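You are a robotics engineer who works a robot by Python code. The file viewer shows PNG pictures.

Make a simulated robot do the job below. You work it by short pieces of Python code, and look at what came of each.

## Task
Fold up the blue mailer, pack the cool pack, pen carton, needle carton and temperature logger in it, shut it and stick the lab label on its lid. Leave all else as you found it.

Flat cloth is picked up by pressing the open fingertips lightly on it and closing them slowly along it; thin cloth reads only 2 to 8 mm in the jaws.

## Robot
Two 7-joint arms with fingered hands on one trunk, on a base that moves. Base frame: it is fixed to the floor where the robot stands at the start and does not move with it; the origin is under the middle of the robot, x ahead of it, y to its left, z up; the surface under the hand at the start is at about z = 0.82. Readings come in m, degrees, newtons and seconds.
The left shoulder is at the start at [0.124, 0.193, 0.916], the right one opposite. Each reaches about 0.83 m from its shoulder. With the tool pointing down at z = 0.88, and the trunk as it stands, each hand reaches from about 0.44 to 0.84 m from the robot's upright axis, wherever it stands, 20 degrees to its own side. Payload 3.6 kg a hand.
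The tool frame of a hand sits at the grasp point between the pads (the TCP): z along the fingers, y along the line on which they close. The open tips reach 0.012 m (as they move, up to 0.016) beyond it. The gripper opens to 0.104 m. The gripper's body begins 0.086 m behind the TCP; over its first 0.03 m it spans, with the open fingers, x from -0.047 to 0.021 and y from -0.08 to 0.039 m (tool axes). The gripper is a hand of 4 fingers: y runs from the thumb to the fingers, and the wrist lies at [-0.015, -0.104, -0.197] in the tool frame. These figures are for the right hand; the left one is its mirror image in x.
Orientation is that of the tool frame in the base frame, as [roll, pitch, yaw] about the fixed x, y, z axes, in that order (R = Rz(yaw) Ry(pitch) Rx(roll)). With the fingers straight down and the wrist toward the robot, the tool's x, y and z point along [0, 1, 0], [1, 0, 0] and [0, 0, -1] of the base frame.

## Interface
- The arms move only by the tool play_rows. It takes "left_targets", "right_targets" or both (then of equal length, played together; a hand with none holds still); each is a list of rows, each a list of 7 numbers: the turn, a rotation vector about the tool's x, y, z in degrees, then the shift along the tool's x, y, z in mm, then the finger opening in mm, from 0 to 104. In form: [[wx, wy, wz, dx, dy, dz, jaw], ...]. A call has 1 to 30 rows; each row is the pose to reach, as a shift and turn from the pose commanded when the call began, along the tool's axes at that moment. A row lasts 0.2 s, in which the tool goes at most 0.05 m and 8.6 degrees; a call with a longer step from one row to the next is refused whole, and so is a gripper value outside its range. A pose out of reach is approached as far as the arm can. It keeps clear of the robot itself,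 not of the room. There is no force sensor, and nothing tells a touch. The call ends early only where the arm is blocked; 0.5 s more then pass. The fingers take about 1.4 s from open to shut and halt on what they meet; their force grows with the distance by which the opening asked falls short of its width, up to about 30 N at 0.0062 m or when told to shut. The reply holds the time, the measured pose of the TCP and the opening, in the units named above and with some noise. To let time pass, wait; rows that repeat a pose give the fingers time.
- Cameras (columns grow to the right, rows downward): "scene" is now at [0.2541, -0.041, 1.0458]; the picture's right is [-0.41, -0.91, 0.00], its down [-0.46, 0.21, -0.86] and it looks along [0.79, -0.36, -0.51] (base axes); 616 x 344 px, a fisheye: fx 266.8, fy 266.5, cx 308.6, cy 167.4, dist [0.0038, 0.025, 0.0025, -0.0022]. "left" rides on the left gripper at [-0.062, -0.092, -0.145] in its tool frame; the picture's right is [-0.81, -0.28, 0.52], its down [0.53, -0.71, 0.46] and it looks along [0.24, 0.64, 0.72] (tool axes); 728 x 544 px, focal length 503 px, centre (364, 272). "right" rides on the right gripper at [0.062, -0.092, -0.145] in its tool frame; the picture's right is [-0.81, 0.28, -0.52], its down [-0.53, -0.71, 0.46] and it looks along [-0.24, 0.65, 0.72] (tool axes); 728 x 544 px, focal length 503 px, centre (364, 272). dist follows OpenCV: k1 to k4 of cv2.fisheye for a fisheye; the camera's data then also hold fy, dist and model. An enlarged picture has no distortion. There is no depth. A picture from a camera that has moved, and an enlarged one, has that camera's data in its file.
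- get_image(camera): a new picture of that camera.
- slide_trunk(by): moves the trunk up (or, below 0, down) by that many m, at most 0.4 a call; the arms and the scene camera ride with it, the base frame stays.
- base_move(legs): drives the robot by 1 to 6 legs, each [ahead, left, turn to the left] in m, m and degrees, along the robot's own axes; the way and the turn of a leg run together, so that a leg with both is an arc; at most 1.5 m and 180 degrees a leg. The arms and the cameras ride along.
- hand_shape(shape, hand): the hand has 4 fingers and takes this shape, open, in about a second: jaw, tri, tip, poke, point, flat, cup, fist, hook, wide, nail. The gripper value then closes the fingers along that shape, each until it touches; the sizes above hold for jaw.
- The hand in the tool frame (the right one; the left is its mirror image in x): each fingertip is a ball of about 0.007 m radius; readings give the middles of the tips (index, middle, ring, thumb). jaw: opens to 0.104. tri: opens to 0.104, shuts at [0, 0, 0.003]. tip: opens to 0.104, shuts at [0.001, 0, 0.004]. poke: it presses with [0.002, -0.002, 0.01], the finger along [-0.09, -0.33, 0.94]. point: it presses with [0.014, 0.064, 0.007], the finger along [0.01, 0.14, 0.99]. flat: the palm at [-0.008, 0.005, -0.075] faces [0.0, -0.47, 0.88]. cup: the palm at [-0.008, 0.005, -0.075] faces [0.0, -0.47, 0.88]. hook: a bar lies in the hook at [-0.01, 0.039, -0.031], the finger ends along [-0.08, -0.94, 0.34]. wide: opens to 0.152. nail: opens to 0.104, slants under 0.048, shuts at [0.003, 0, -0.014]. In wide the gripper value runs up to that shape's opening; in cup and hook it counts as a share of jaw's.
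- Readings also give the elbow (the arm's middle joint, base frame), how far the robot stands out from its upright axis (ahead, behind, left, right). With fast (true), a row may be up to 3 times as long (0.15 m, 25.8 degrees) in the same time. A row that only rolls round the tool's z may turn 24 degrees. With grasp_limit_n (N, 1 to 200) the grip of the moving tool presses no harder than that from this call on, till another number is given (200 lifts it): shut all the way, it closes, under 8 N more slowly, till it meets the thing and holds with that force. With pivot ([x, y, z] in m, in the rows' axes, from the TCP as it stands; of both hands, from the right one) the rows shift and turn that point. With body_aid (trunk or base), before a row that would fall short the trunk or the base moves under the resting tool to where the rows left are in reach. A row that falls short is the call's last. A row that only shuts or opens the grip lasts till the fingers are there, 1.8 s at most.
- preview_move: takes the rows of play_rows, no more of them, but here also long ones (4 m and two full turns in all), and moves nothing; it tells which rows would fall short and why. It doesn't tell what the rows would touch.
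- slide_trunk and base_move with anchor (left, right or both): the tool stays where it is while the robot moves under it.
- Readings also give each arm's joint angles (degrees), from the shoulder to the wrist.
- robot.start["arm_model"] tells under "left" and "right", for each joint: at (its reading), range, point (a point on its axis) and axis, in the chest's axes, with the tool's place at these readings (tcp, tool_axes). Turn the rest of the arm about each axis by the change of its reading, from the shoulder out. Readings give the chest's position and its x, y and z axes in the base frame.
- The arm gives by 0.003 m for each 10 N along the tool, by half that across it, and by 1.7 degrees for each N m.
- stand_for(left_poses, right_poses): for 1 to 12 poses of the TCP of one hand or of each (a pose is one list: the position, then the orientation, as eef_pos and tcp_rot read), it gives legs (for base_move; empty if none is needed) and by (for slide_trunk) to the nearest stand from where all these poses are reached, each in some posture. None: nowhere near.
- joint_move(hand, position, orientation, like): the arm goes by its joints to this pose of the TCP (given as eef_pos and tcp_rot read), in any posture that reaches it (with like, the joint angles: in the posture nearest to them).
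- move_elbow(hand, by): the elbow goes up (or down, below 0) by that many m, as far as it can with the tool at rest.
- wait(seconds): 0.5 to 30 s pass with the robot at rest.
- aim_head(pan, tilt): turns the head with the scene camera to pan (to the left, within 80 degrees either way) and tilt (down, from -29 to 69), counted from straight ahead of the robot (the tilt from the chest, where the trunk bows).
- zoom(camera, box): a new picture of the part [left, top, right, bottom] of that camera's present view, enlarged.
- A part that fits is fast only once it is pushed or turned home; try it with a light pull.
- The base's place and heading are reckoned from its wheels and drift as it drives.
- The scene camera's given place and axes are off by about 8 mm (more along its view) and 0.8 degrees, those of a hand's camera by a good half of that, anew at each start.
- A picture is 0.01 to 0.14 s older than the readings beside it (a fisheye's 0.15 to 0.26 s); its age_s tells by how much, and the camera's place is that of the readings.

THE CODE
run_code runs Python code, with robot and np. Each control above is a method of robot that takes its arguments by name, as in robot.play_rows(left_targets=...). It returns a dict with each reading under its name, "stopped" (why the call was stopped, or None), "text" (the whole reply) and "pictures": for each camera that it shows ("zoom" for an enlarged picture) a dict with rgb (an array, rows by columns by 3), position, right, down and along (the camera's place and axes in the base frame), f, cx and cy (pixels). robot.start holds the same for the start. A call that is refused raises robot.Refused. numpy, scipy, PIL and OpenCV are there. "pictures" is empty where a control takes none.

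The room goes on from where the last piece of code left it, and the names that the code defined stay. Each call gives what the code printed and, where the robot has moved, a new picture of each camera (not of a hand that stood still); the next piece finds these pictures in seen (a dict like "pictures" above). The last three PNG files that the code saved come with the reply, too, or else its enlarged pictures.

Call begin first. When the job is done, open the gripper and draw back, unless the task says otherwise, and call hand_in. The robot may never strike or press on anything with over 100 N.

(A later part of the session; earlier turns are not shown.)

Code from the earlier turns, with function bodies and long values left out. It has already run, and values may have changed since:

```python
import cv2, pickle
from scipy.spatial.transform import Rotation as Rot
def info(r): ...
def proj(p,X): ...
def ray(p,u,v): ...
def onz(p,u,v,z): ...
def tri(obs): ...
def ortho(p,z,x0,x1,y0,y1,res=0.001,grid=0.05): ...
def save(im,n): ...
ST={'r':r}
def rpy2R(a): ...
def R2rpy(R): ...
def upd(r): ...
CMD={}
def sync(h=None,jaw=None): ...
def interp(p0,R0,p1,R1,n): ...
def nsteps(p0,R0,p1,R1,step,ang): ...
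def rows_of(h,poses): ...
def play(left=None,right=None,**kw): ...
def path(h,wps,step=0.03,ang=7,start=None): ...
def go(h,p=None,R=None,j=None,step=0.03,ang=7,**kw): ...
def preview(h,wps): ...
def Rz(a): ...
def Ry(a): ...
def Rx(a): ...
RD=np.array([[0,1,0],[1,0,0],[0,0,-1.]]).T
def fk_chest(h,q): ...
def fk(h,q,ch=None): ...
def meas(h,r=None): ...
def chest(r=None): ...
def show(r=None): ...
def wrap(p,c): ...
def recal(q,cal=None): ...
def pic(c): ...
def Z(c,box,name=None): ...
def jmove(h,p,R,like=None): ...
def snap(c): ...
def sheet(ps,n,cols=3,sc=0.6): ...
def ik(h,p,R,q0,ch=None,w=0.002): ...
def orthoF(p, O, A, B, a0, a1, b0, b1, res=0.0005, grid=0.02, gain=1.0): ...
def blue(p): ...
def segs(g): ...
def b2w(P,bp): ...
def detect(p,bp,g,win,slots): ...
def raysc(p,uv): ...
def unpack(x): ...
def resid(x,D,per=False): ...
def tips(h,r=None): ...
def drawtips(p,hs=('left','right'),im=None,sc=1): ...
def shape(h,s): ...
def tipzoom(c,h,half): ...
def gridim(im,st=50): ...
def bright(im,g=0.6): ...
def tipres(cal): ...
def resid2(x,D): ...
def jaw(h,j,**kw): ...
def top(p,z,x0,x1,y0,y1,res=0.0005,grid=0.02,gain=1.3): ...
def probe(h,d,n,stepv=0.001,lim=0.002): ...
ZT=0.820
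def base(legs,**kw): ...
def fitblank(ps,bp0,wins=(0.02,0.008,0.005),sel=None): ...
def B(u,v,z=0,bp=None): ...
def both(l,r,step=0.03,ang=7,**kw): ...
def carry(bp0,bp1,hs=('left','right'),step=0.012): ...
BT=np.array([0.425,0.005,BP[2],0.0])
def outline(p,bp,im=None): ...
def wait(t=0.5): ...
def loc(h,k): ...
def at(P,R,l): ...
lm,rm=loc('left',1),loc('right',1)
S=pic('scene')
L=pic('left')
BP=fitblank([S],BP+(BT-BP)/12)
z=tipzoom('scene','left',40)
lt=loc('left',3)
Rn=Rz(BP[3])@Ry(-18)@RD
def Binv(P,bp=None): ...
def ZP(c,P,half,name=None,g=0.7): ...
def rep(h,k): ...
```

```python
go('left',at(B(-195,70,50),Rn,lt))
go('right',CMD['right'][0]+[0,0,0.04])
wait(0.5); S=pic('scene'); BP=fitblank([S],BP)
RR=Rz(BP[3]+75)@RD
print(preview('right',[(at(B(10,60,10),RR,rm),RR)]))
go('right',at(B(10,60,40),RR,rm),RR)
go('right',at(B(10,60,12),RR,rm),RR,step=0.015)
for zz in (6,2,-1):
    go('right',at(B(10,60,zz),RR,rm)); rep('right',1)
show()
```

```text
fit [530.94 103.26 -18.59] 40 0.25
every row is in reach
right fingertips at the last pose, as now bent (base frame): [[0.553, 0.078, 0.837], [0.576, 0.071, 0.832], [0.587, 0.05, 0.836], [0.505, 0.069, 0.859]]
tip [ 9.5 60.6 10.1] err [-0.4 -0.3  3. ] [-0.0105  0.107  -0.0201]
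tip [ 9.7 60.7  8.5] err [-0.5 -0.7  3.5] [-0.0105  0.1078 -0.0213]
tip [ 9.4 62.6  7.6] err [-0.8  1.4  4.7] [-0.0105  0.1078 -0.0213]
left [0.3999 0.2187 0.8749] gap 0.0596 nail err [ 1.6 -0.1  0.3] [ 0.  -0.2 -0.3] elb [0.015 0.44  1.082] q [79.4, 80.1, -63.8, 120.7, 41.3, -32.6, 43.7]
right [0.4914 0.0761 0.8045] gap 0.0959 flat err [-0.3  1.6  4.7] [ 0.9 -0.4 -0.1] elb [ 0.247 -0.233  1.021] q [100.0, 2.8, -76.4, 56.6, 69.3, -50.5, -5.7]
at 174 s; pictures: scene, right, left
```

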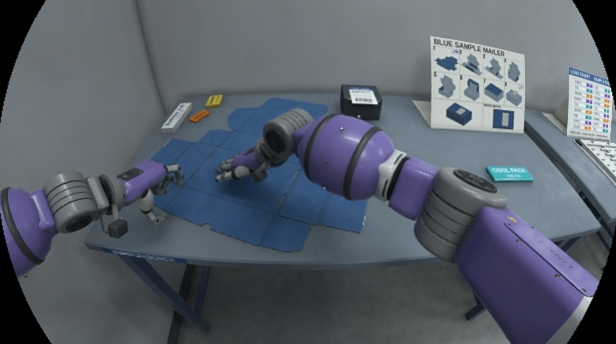

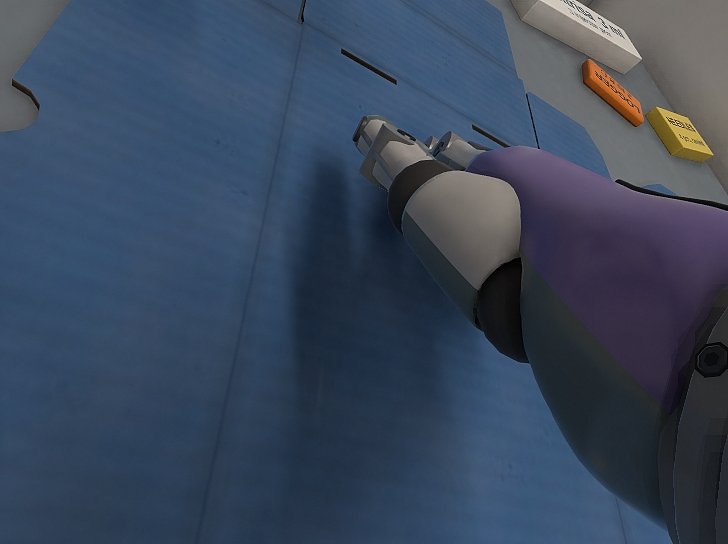

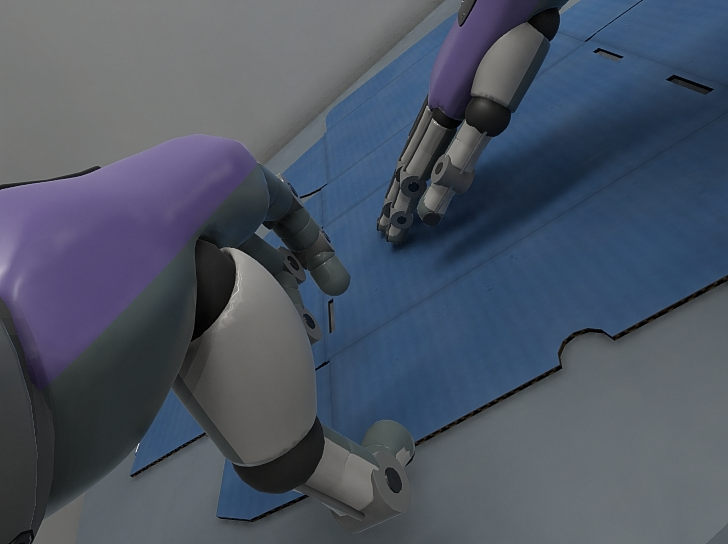

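```python
Rn=Rz(BP[3])@Ry(-18)@RD
go('left',at(B(-180,55,16),Rn,lt),Rn,step=0.015)
go('left',at(B(-180,55,7.5),Rn,lt),Rn,step=0.004)
for uu in (-172,-169,-166,-163):
    go('left',at(B(uu,55,7.5),Rn,lt)); rep('left',3)
ZP('left',B(-170,55,5),90,'z1.png')
play(left=[(at(B(-163+(zz-8)**2/166,55,zz),Rn,lt),Rn,59) for zz in np.arange(9,23,1.5)]); rep('left',3)
ZP('scene',B(-150,30,5),45,'z2.png')
```

```text
tip [-172.3   54.3    9.1] err [-1.1 -0.2  1.4] [-0.0004 -0.0369 -0.0074]
tip [-168.9   53.5    8.3] err [ 0.3 -1.6  1.9] [ 0.0002 -0.0382 -0.0064]
tip [-168.3   54.2    8.3] err [-0.9 -0.7  1.4] [-0.0001 -0.0392 -0.0072]
tip [-166.4   53.4   10.1] err [-2.6 -0.3  3.9] [-0.0012 -0.0389 -0.0062]
tip [-159.7   55.6   22.2] err [0.8 0.5 0.4] [ 0.0002 -0.0367 -0.0065]
at 181 s; pictures: scene, left, z1.png, z2.png
```

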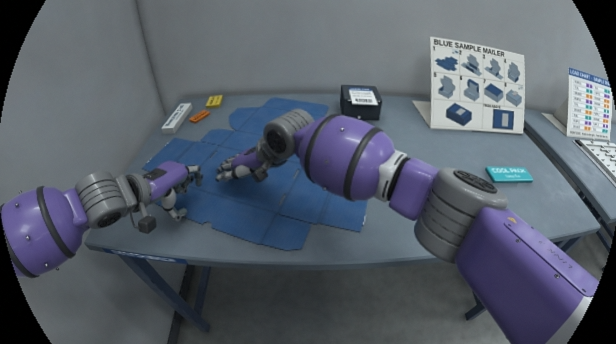

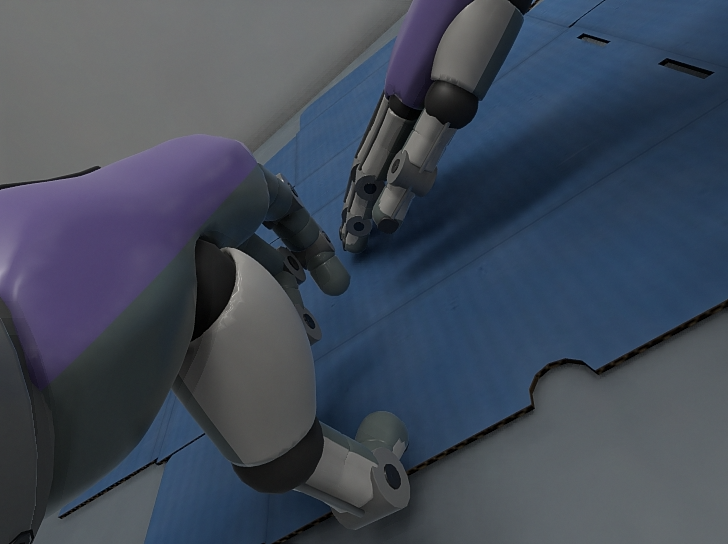

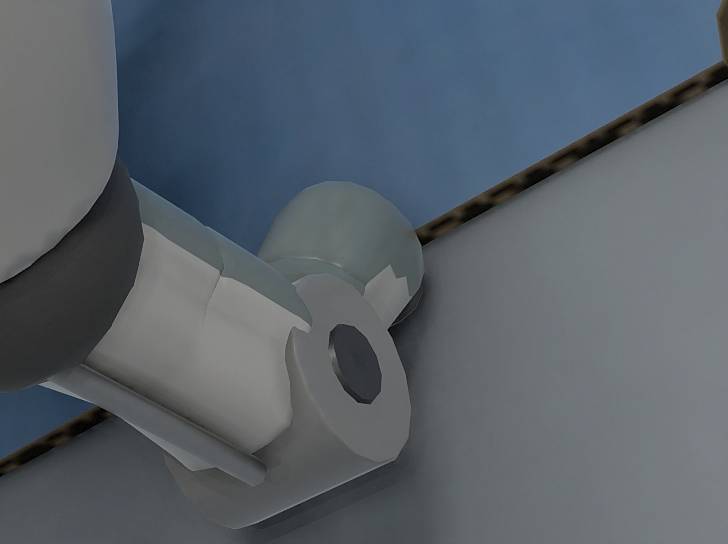

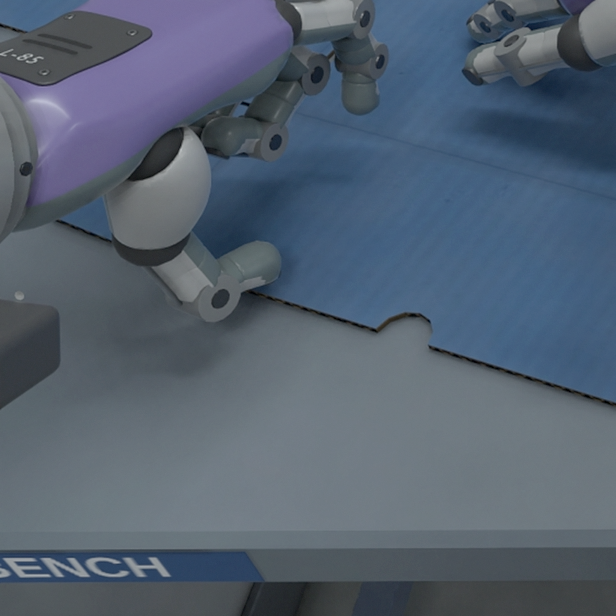

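```python
both((CMD['left'][0]+[0,0,0.10],),(CMD['right'][0]+[0,0,0.10],))
both(([0.42,0.28,0.97],Rz(-10)@RD),([0.42,-0.25,0.97],Rz(10)@RD))
shape('left','point'); shape('right','point'); wait(1)
print(ST['r']['left_fingertips'],ST['r']['right_fingertips'])
S=pic('scene'); BP=fitblank([S],BP)
z=Z('scene',[100,160,400,300]); save(top(z,ZT,0.24,0.42,-0.2,0.4),'z1.png')
li,ri=loc('left',0),loc('right',0)
RL=Rz(-15)@Ry(-15)@RD; RR=Rz(5)@Ry(-15)@RD
print(B(97,214,8),B(97,-214,8))
print(preview('left',[(at(B(97,214,8),RL,li),RL)])); print(preview('right',[(at(B(97,-214,8),RR,ri),RR)]))
```

```text
[[-0.0141, 0.0629, 0.0], [0.0102, -0.0062, -0.0586], [0.0246, -0.01, -0.0627], [-0.0188, 0.0305, -0.0271]] [[0.0137, 0.0622, -0.0004], [-0.0095, -0.0071, -0.0579], [-0.0252, -0.0104, -0.0616], [0.0186, 0.0296, -0.0272]]
fit [535.03 101.56 -18.88] 61 0.23
[0.6961 0.2727 0.828 ] [ 0.5576 -0.1323  0.828 ]
left hand would fall short: row 1 (row 1: the arm is stretched; short by 0.007 m and 0.0 degrees; the last pose is in reach with the trunk moved by -0.05 m; with body_aid the robot looks for a place from which the rows are in reach)
left fingertips at the last pose, as now bent (base frame): [[0.729, 0.165, 0.828], [0.663, 0.22, 0.866], [0.666, 0.236, 0.87], [0.693, 0.177, 0.846]]
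every row is in reach
right fingertips at the last pose, as now bent (base frame): [[0.532, -0.214, 0.829], [0.448, -0.232, 0.867], [0.443, -0.248, 0.87], [0.493, -0.208, 0.846]]
at 189 s; pictures: scene, right, left, z1.png
```

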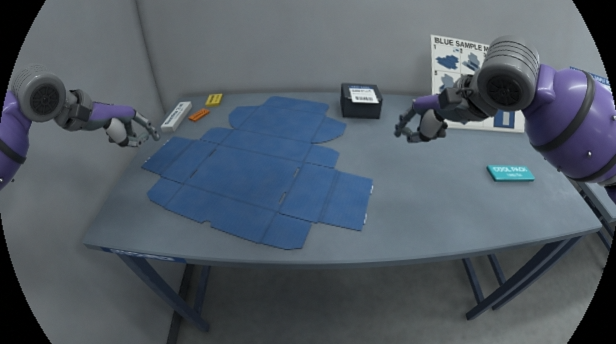

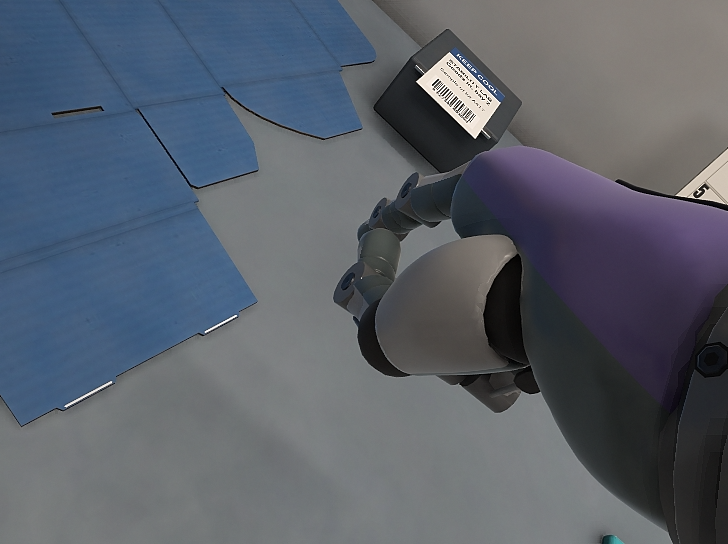

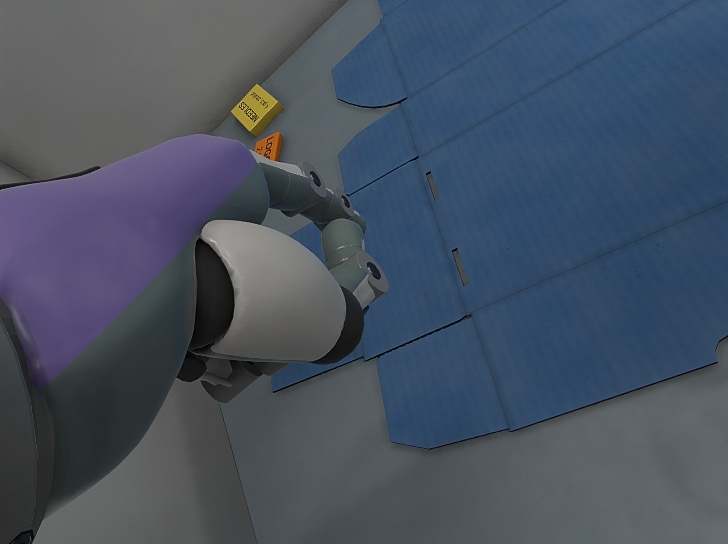

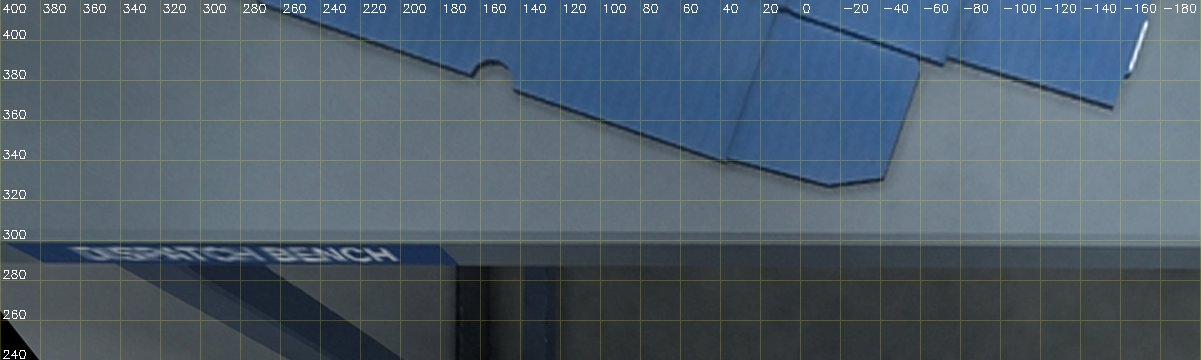

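```python
def trunk(by,**kw):
    r=upd(robot.slide_trunk(by=by,**kw)); wait(0.5); sync(); print(r['stopped'],chest()[0],r['trunk travel left (down, up)'])
trunk(-0.05)
S=pic('scene'); BP=fitblank([S],BP)
both((at(B(97,214,50),RL,li),RL),(at(B(97,-214,50),RR,ri),RR))
both((at(B(97,214,15),RL,li),RL),(at(B(97,-214,15),RR,ri),RR),step=0.012)
for zz in (9,7,5.5):
    both((at(B(97,214,zz),RL,li),RL),(at(B(97,-214,zz),RR,ri),RR)); rep('left',0); rep('right',0)
both((at(B(87,206.5,5.5),RL,li),RL),(at(B(87,-206.5,5.5),RR,ri),RR),step=0.004); rep('left',0); rep('right',0)
BT=np.array([0.405,0.0,BP[2],0.0])
b1=BP+(BT-BP)/4
carry(BP,b1,step=0.008); show(); wait(0.5)
z=Z('scene',[100,60,420,290]); save(outline(z,b1),'z1.png')
```

```text
None [-0.0586 -0.0544  1.0878] [-0.306, 0.23]
fit [535.54 101.32 -18.87] 58 0.24
tip [ 95.8 215.   12.1] err [-1.2  1.1  3.1] [-0.0141  0.0629  0.    ]
tip [  97.3 -214.2    8.3] err [ 0.2 -0.1 -0.6] [ 0.0137  0.0622 -0.0004]
tip [ 97.6 215.8   9. ] err [0.6 1.8 2.1] [-0.0141  0.0629  0.    ]
tip [  98.  -212.7    6.4] err [ 0.9  1.4 -0.5] [ 0.0137  0.0622 -0.0004]
tip [ 97.  213.4   9. ] err [ 0.  -0.5  3.5] [-0.0141  0.0629  0.    ]
tip [  97.  -213.8    6.4] err [-0.   0.3  0.9] [ 0.0137  0.0622 -0.0004]
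tip [ 87.8 204.4   8.6] err [ 0.8 -2.1  2.9] [-0.0141  0.0629  0.    ]
tip [  88.4 -208.2    4.9] err [ 0.6 -0.3 -0.4] [ 0.0125  0.0622 -0.0001]
left [0.5808 0.2807 0.812 ] gap 0.0 point err [0.3 1.  2.8] [ 0.3 -0.5 -0.2] elb [0.147 0.343 0.937] q [81.7, 43.9, -33.5, 71.9, 55.4, -48.7, -1.8]
right [ 0.4793 -0.1673  0.8099] gap 0.0001 point err [-0.6  1.8  0.9] [ 0.4 -0.2 -0. ] elb [ 0.149 -0.426  0.905] q [77.8, 39.2, -50.5, 111.0, 22.1, -69.0, 47.5]
at 199 s; pictures: scene, right, left, z1.png
```

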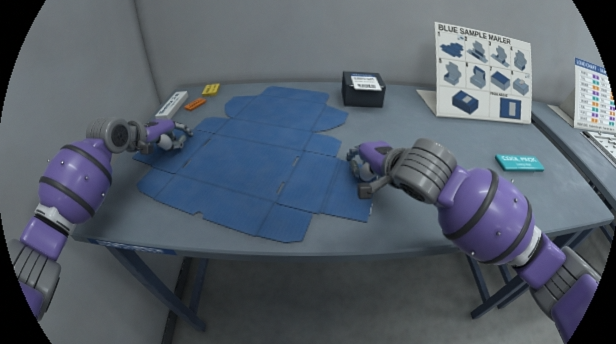

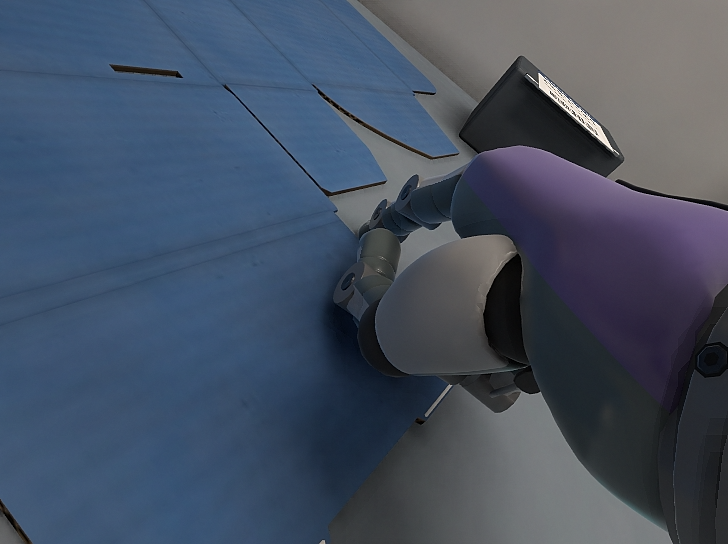

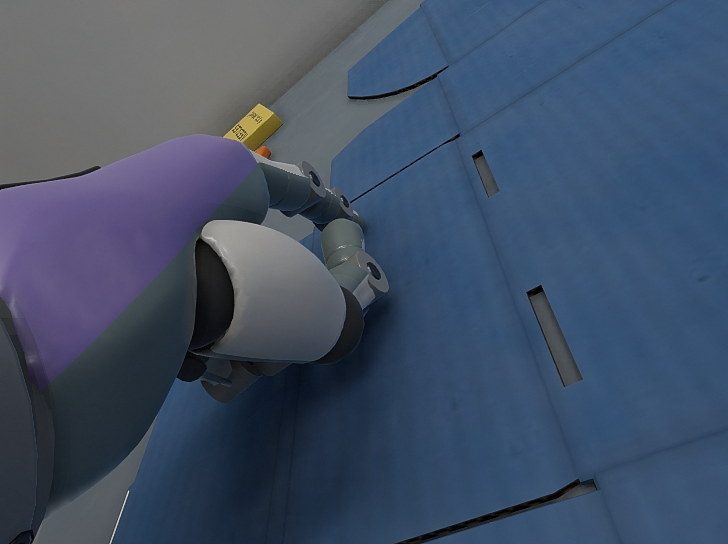

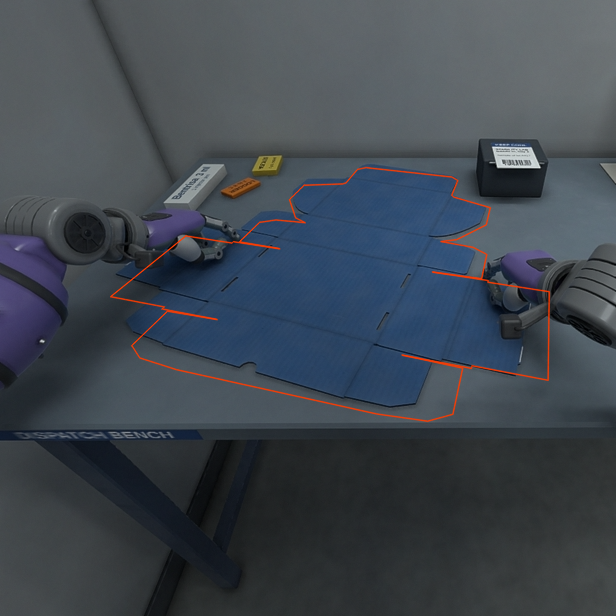

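```python
both((CMD['left'][0]+[0,0,0.03],),(CMD['right'][0]+[0,0,0.03],)); wait(0.5)
S=pic('scene'); BP=fitblank([S],BP+[-0.008,0,0,-1.5])
both((at(B(97,214,35),RL,li),RL),(at(B(97,-214,35),RR,ri),RR))
both((at(B(97,214,12),RL,li),RL),(at(B(97,-214,12),RR,ri),RR),step=0.012)
for zz in (7,5,3):
    both((at(B(97,214,zz-1),RL,li),RL),(at(B(97,-214,zz+0.5),RR,ri),RR)); rep('left',0); rep('right',0)
both((at(B(87,206.5,2),RL,li),RL),(at(B(87,-206.5,3.5),RR,ri),RR),step=0.004); rep('left',0); rep('right',0)
b1=BP+(BT-BP)/4
carry(BP,b1,step=0.008); rep('left',0); rep('right',0); wait(0.5)
z=Z('scene',[100,60,420,290]); save(outline(z,b1),'z1.png')
```

```text
fit [530.12 101.09 -18.59] 50 0.23
tip [ 97.8 213.6   8.2] err [0.7 0.1 2.2] [-0.0146  0.0629 -0.0002]
tip [  97.7 -213.7    5.8] err [ 0.5  0.7 -1.2] [0.0132 0.0621 0.    ]
tip [ 98.1 212.1   6. ] err [ 1.1 -1.4  2. ] [-0.0146  0.0629 -0.0002]
tip [  98.6 -213.     6.8] err [-0.1 -0.3  0.7] [ 0.0141  0.0644 -0.0003]
tip [ 97.2 214.9   6. ] err [0.2 1.4 3.9] [-0.0146  0.0629 -0.0002]
tip [  98.1 -212.9    5.3] err [-0.6 -0.2  1.1] [ 0.0141  0.0644 -0.0003]
tip [ 88.2 207.6   5.5] err [0.  1.3 3.3] [-0.0145  0.0641  0.0001]
tip [  87.7 -208.3    3.9] err [-0.1 -1.3  0.1] [ 0.013   0.0628 -0.0002]
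tip [ 47.9 178.7   6. ] err [0.4 0.3 4.1] [-0.0144  0.062   0.0003]
tip [  81.7 -232.1    4.4] err [0.  0.9 1.2] [0.0135 0.0618 0.    ]
at 207 s; pictures: scene, right, left, z1.png
```

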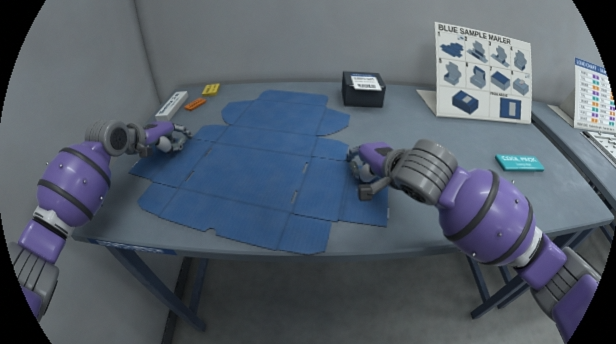

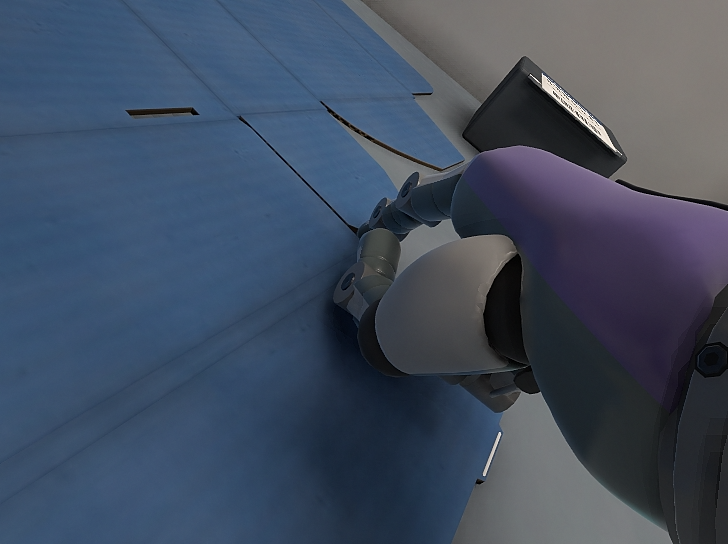

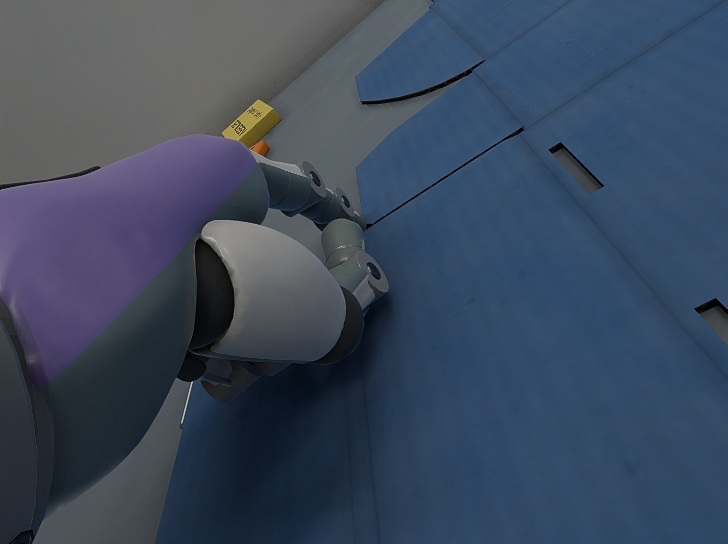

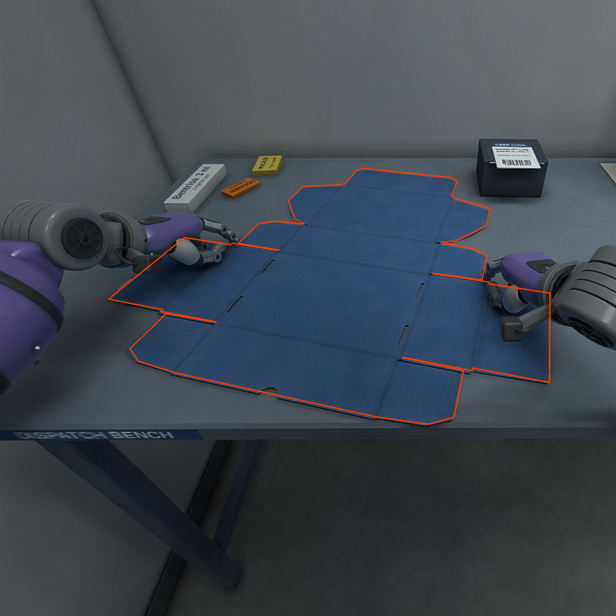

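```python
carry(b1,BT,step=0.008); show()
both((CMD['left'][0]+[0.006,0.006,0.0],),(CMD['right'][0]+[0.006,-0.006,0.0],))
both((CMD['left'][0]+[0,0.03,0.08],),(CMD['right'][0]+[0,-0.04,0.08],)); wait(0.5)
ZT=0.8185
upd(robot.aim_head(pan=3,tilt=45)); wait(0.5)
S=pic('scene'); BP=fitblank([S],BT)
z=Z('scene',[100,40,500,320]); save(outline(z,BP),'z1.png')
```

```text
left [0.431  0.2188 0.8097] gap 0.0959 point err [0.5 2.  4. ] [ 0.  -0.8 -0.1] elb [0.045 0.388 0.909] q [54.7, 55.6, -26.1, 121.1, 24.0, -66.7, 47.6]
right [ 0.4409 -0.2407  0.8087] gap 0.0 point err [-1.6  2.4  1.7] [ 0.5 -0.3  0.1] elb [ 0.087 -0.504  0.952] q [73.7, 59.8, -48.6, 115.2, 43.8, -47.5, 30.6]
fit [401.96   2.81   0.47] 74 0.24
at 214 s; pictures: scene, right, left, z1.png
```

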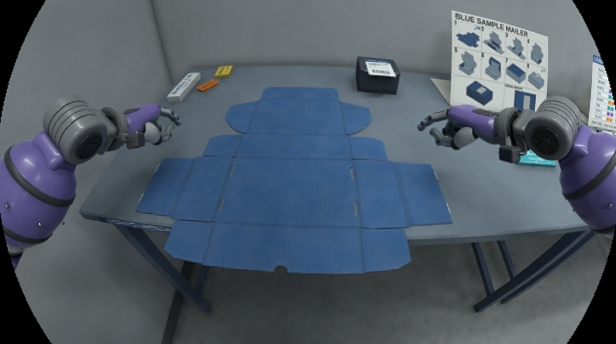

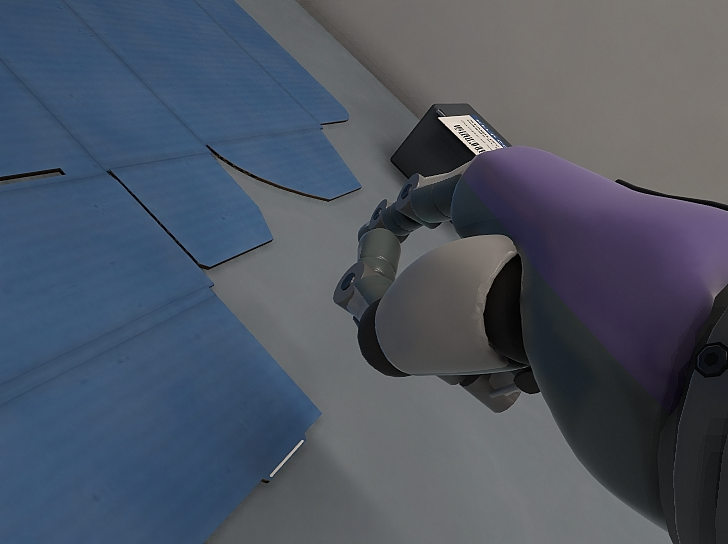

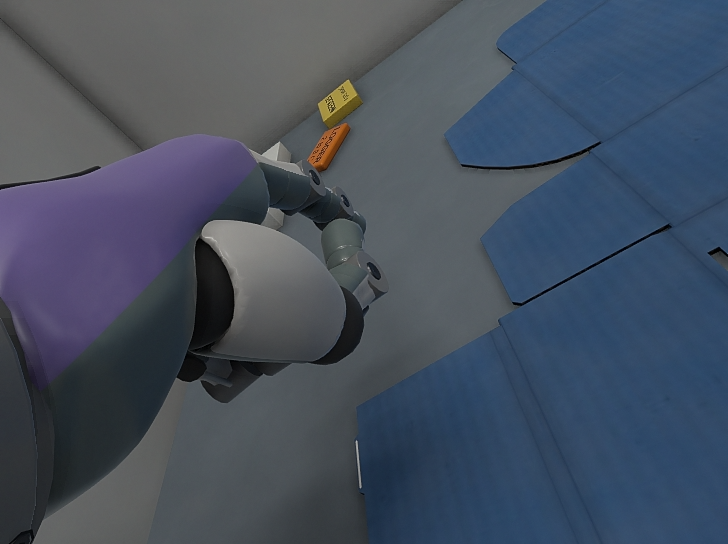

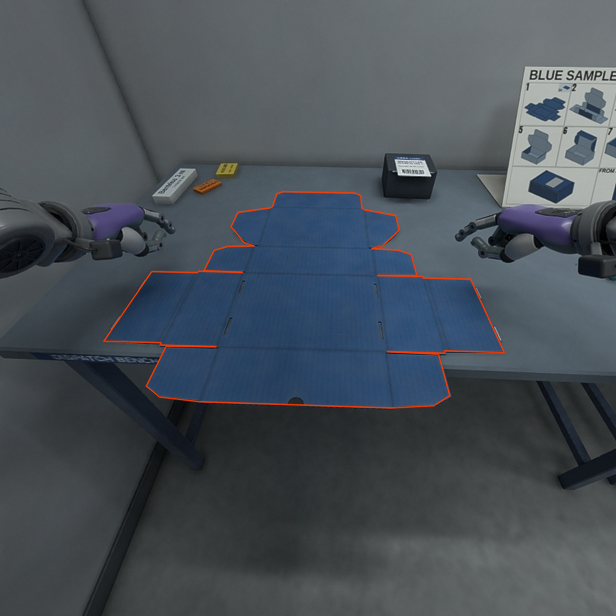

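```python
both((CMD['left'][0]+[0.03,0,0.06],),(CMD['right'][0]+[0.03,0,0.06],))
base([[-0.13,0.03,0]])
shape('left','flat'); shape('right','nail'); jaw('right',52); wait(0.7)
upd(robot.aim_head(pan=2,tilt=35)); wait(0.5)
S=pic('scene'); BP=fitblank([S],BP)
rt=loc('right',3); lm=loc('left',1); print(ST['r']['right_fingertips'],lm)
RL=Rz(-65)@Ry(10)@RD
Rn=Rz(30)@Ry(-28)@RD
print(preview('left',[(at(B(-10,0,10),RL,lm),RL)]))
print(preview('right',[(at(B(-185,-50,-15),Rn,rt),Rn),(at(B(-150,-50,-15),Rn,rt),Rn),(at(B(-90,-50,70),Rn,rt),Rn)]))
for P in (B(-185,-50,-15),B(-60,-50,60)):
    q,e,a,pts=ik('right',at(P,Rn,rt),Rn,ST['r']['right_joint angles']); print(q.round(0),e,a,pts[[1,3,5]].round(3).tolist())
```

```text
robot [-0.2528 -0.0224  0.    ] 0.5 None [0.666, 0.283, 0.524, 0.533]
fit [402.91   4.03   0.51] 70 0.2
[[-0.0003, 0.0327, -0.0108], [-0.0089, -0.0038, -0.0477], [-0.0255, -0.0073, -0.0548], [0.0008, -0.0336, -0.012]] [ 0.0108  0.1063 -0.0189]
every row is in reach
left fingertips at the last pose, as now bent (base frame): [[0.364, -0.052, 0.837], [0.389, -0.054, 0.829], [0.405, -0.036, 0.83], [0.328, -0.027, 0.865]]
every row is in reach
right fingertips at the last pose, as now bent (base frame): [[0.357, -0.072, 0.919], [0.314, -0.099, 0.934], [0.314, -0.116, 0.939], [0.301, -0.093, 0.889]]
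[ 60.  35. -49. 129.   8. -59.  39.] 8.11726593281052e-06 0.005372005048216498 [[-0.169, -0.217, 1.075], [-0.034, -0.378, 0.843], [0.097, -0.136, 0.934]]
[ 84.  30. -51. 107.  28. -55.  33.] 4.884904814035236e-06 0.003287109767371206 [[-0.169, -0.217, 1.075], [0.06, -0.353, 0.91], [0.222, -0.135, 1.009]]
at 223 s; pictures: scene, right, left
```

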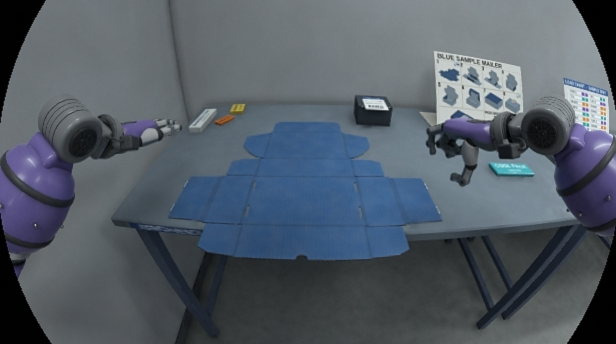

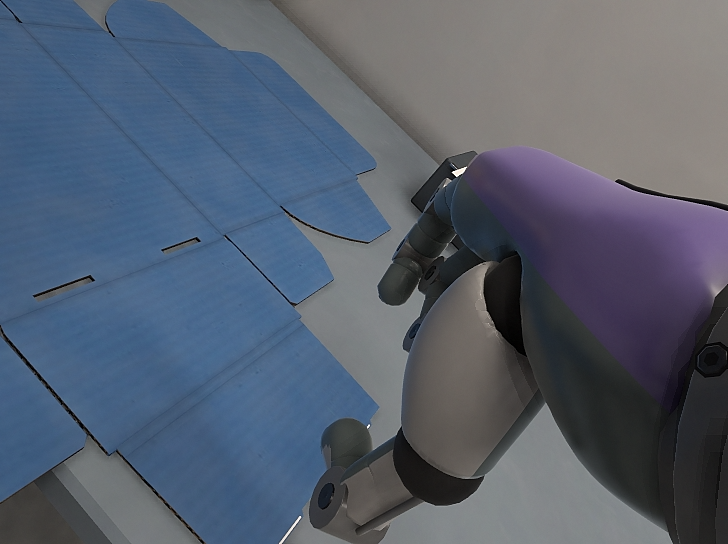

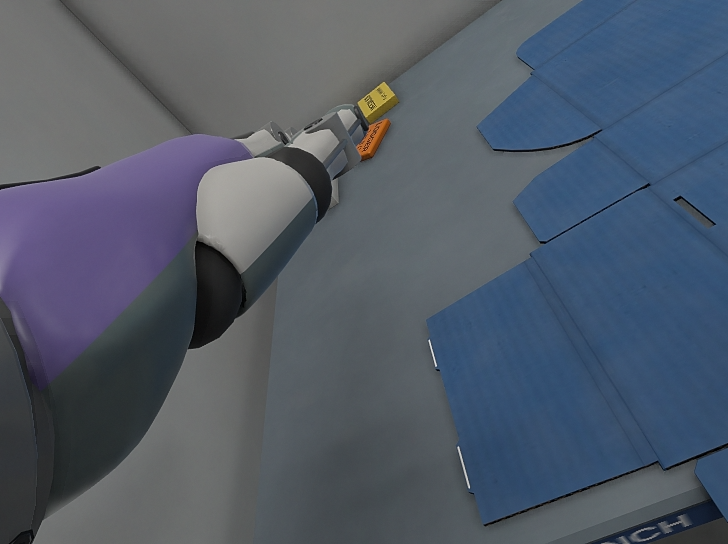

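```python
shape('left','poke'); wait(0.8); li=loc('left',0); print(ST['r']['left_fingertips'])
RL=Rz(-60)@Ry(-10)@RD
both((at(B(5,20,70),RL,li),RL),(at(B(-200,-60,70),Rn,rt),Rn))
both((at(B(5,20,18),RL,li),RL),(at(B(-195,-55,-14),Rn,rt),Rn),step=0.015)
for zz in (11,8,6):
    go('left',at(B(5,20,zz),RL,li)); rep('left',0)
go('right',at(B(-156,-40,-14),Rn,rt),step=0.01); rep('right',3); print(Binv(tips('right')).round(0))
wait(0.5); ZP('scene',B(-120,-20,20),70,'z1.png')
```

```text
[[-0.0016, -0.0003, 0.0036], [0.0073, -0.0038, -0.0459], [0.0255, -0.0072, -0.0558], [-0.0053, -0.0033, -0.0404]]
tip [ 4.8 19.  11.5] err [ 0.1  0.1 -0.1] [-0.0024  0.0006  0.0032]
tip [ 4.  20.1 10.4] err [-0.7  1.2  1.8] [-0.0024  0.0006  0.0032]
tip [ 3.7 19.4 11.9] err [-1.4  0.2  5.3] [-0.0019  0.0005  0.0031]
tip [-158.3  -40.   -14.9] err [-2.3  0.1 -0.9] [ 0.0008 -0.0336 -0.012 ]
[[-106.  -12.   15.]
 [-145.  -44.   31.]
 [-143.  -61.   35.]
 [-158.  -40.  -15.]]
at 234 s; pictures: scene, right, left, z1.png
```

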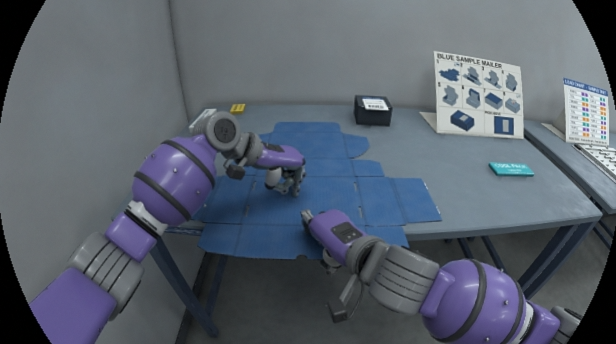

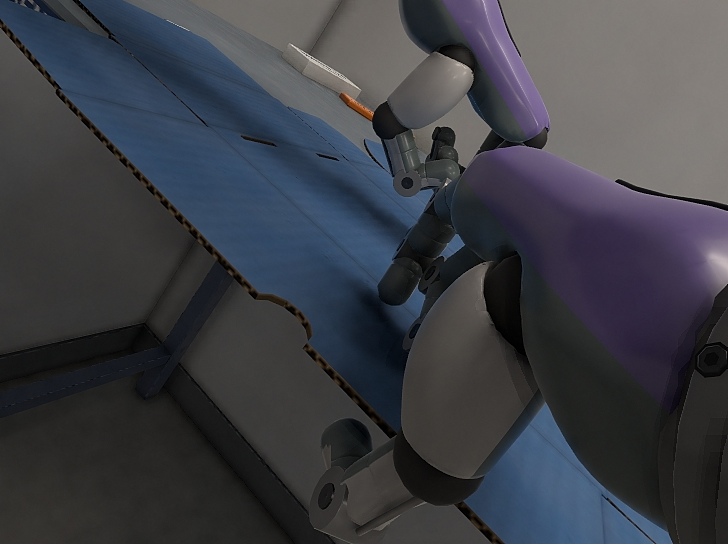

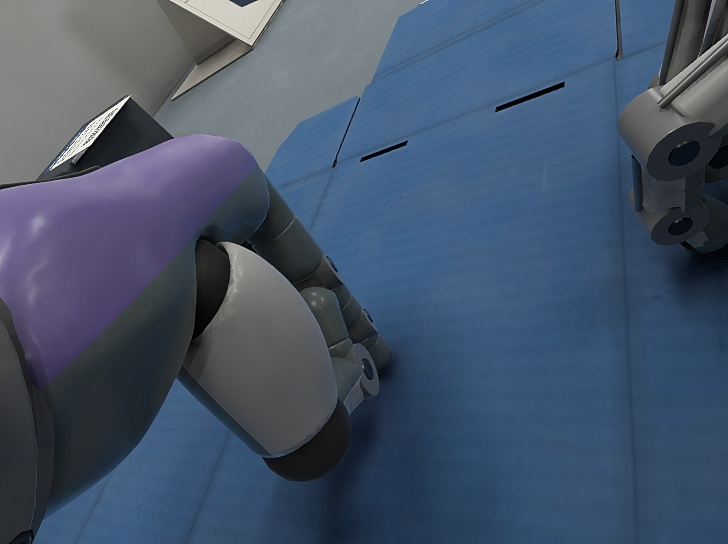

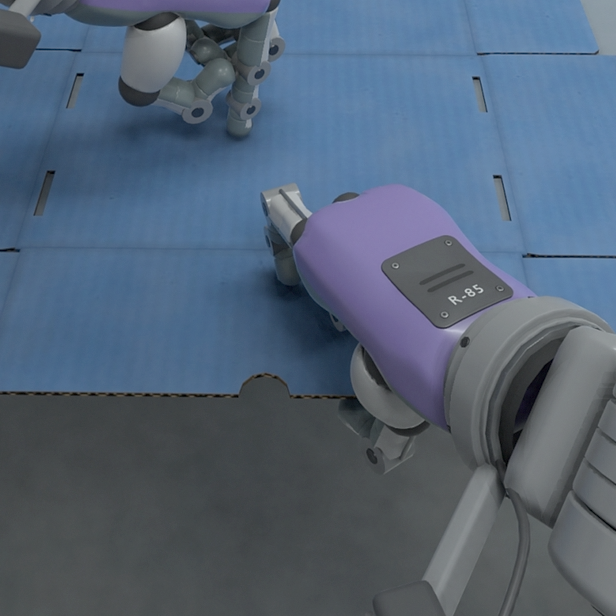

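```python
go('left',at(B(5,20,8),RL,li))
def fw(th,v=-75,r=73,off=8.5):
    t=np.radians(th); return B(-81.5-r*np.cos(t)-off*np.sin(t),v,1.5+r*np.sin(t)-off*np.cos(t))
go('right',at(fw(-5),Rn,rt),step=0.01)
play(right=[(at(fw(t),Rn,rt),Rn,52) for t in np.arange(0,61,4)]); rep('right',3); rep('left',0); wait(0.5)
z1=ZP('scene',B(-60,0,20),130,'z1.png')
play(right=[(at(fw(t),Rn,rt),Rn,52) for t in np.arange(56,9,-5)]); wait(0.5)
z2=ZP('scene',B(-60,0,20),130,'z2.png')
```

```text
tip [-128.9  -75.7   59.7] err [-1.8 -1.4 -1.1] [ 0.0024 -0.0345 -0.0129]
tip [ 6.2 17.8 16.8] err [ 0.9 -0.1  8.2] [-0.0024  0.0017  0.0034]
at 243 s; pictures: scene, right, z1.png, z2.png
```

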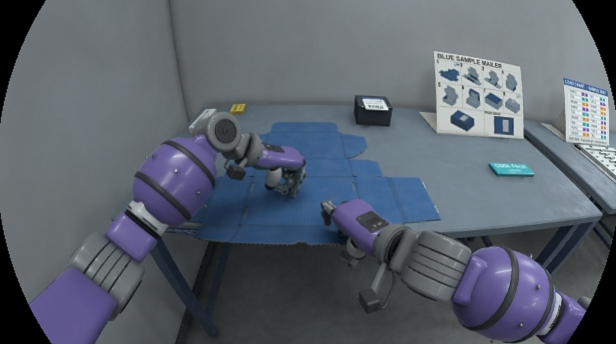

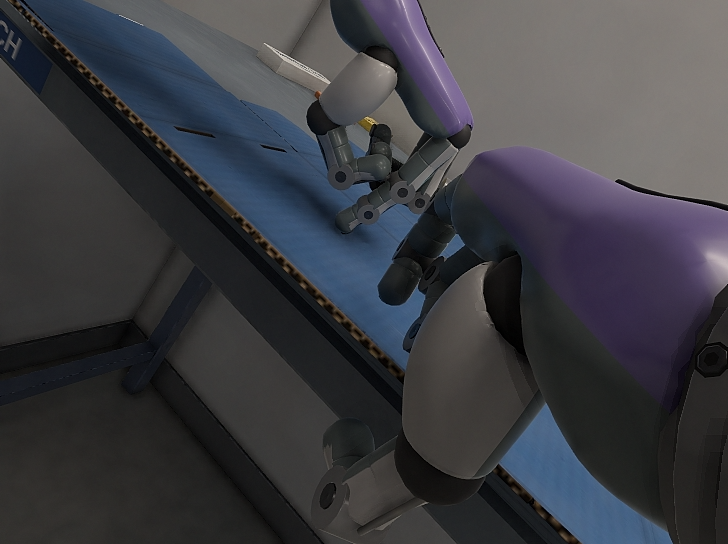

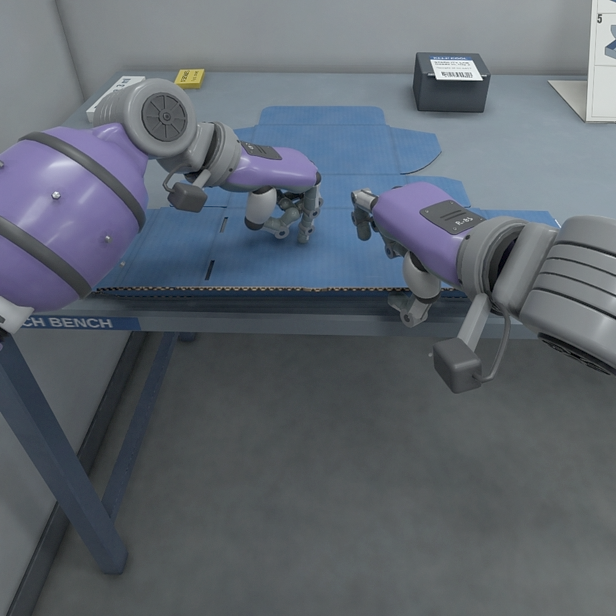

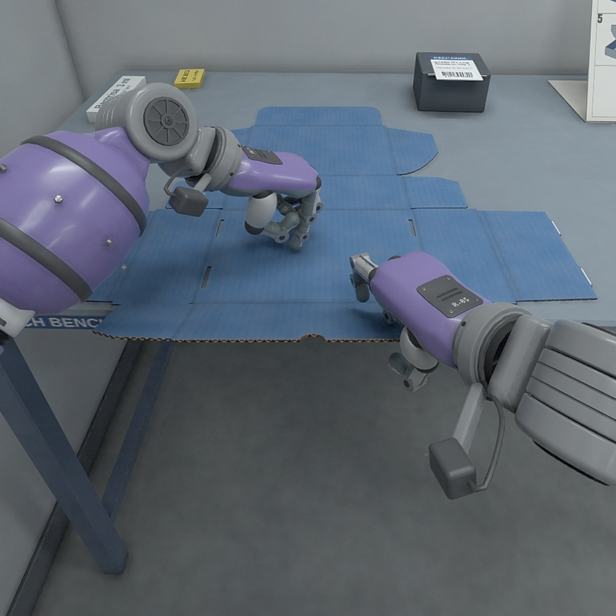

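```python
# panels in flat blank coords (u,v mm); hinge = (point, axis) so that + angle folds up/inward
PAN={}
def addp(n,par,poly,hp=None,ax=None): PAN[n]=(par,np.array([(a,b,0.) for a,b in poly]),None if hp is None else np.array([hp[0],hp[1],0.]),None if ax is None else np.array([ax[0],ax[1],0.]))
addp('base',None,[(-81.5,-126),(-81.5,126),(81.5,126),(81.5,-126)])
addp('F','base',[(-81.5,-122),(-164.5,-122),(-164.5,-11),(-155,0),(-164.5,11),(-164.5,122),(-81.5,122)],(-81.5,0),(0,1))
addp('K','base',[(81.5,-122),(164.5,-122),(164.5,122),(81.5,122)],(81.5,0),(0,-1))
addp('lid','K',[(164.5,-114.5),(324,-114.5),(324,114.5),(164.5,114.5)],(164.5,0),(0,-1))
addp('T','lid',[(324,-110),(385,-110),(397,-105),(402.5,-92),(402.5,92),(397,105),(385,110),(324,110)],(324,0),(0,-1))
for s,n in ((1,'L'),(-1,'R')):
    m=lambda L:[(a,b*s) for a,b in L]
    addp('eF'+n,'F',m([(-85,122),(-85,196),(-89,200),(-146,200),(-159,176),(-162,122)]),(0,122*s),(s,0))
    addp('eK'+n,'K',m([(85,122),(85,196),(89,200),(146,200),(159,176),(162,122)]),(0,122*s),(s,0))
    addp('S'+n,'base',m([(-82,126),(-82,210),(82,210),(82,126)]),(0,126*s),(s,0))
    addp('P'+n,'S'+n,m([(-78,210),(-78,216),(78,216),(78,210)]),(0,210*s),(s,0))
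    addp('I'+n,'P'+n,m([(-78,216),(-78,297),(-60,297),(-58,300),(-29,300),(-27,297),(27,297),(29,300),(58,300),(60,297),(78,297),(78,216)]),(0,216*s),(s,0))
    addp('W'+n,'lid',m([(167,114.5),(170,132),(180,149),(200,168),(233,188.5),(294,188.5),(318,114.5)]),(0,114.5*s),(s,0))
def TF(n,A):
    par,poly,hp,ax=PAN[n]
    if par is None:
        R=Rot.from_rotvec(np.radians([A.get('roll',0),A.get('pitch',0),0])).as_matrix(); c=np.array([81.5,0,0])
        return R,c-R@c+np.array([0,0,1.5+A.get('dz',0)])
    Rp,tp=TF(par,A); R=Rot.from_rotvec(ax*np.radians(A.get(n,0))).as_matrix()
    return Rp@R,Rp@(hp-R@hp)+tp
def PP(n,A,u,v,w=0,bp=None):
    R,t=TF(n,A); return B(*(R@np.array([u,v,w])+t),bp=bp)
def overlay(p,A,bp=None,im=None,names=None,col=(255,80,0)):
    im=np.ascontiguousarray(bright(p['rgb'],0.75)) if im is None else im
    for n in (names or PAN):
        pts=np.array([PP(n,A,a,b,0,bp) for a,b,_ in PAN[n][1]]); pts=np.vstack([pts,pts[:1]])
        pp=np.concatenate([np.linspace(a,b,6) for a,b in zip(pts[:-1],pts[1:])]); uv=proj(p,pp); ok=abs(uv).max(1)<3000
        for a,b,o1,o2 in zip(uv[:-1],uv[1:],ok[:-1],ok[1:]):
            if o1 and o2: cv2.line(im,tuple((a*16).astype(int)),tuple((b*16).astype(int)),col,1,cv2.LINE_AA,4)
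    return im
def angle_from(p,uv,n,A,pt,rng=(-60,200)):
    best=min(((np.linalg.norm(proj(p,PP(n,{**A,n:a},*pt))-np.array(uv)),a) for a in np.arange(*rng,0.5)))
    return best[1],round(best[0],1)
rep('left',0); print(ST['r']['left_fingertips'])
go('right',at(B(-215,-100,10),Rn,rt)); go('right',at(B(-200,-250,100),Rn,rt)); wait(0.5)
S=pic('scene'); BP=fitblank([S],BP,sel=lambda P,K:P[:,0]>-0.08)
z=ZP('scene',B(-30,0,0),130); save(overlay(z,{'F':20}),'z1.png')
```

```text
tip [-1.7 25.  12.3] err [-1.7 -0.6  1.9] [-0.0033 -0.0071  0.    ]
[[-0.0033, -0.0071, 0.0], [0.0073, -0.0038, -0.0459], [0.0255, -0.0072, -0.0558], [-0.0053, -0.0033, -0.0404]]
fit [401.32   7.14   1.5 ] 30 0.16
at 246 s; pictures: scene, right, z1.png
```

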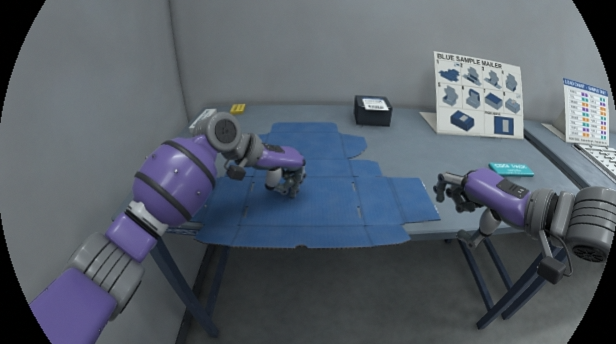

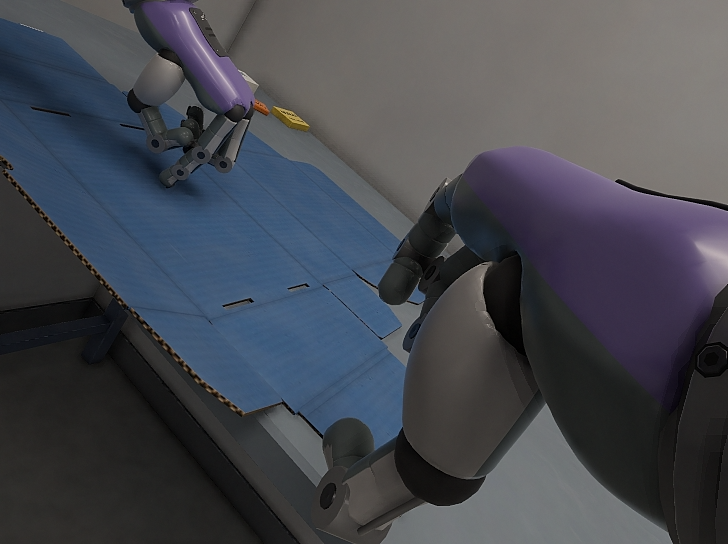

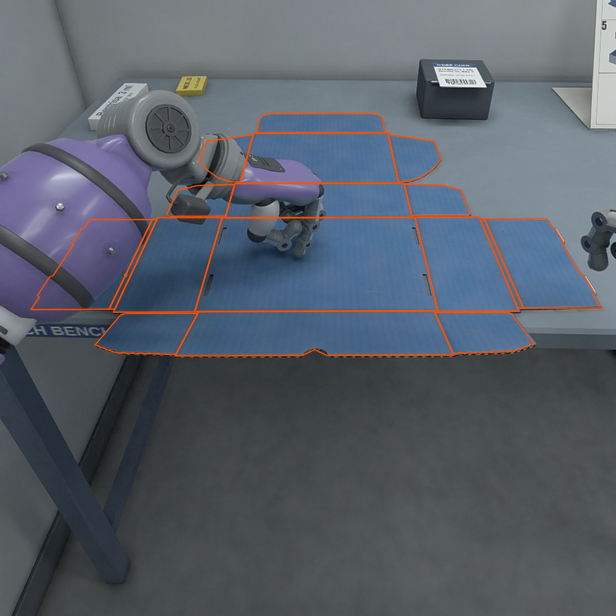

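```python
from matplotlib.path import Path as MPath
```

```text
Traceback (most recent call last):
  File "code43", line 2, in <module>
    from matplotlib.path import Path as MPath
ModuleNotFoundError: No module named 'matplotlib'
at 246 s; pictures: none, as the robot has not moved
```

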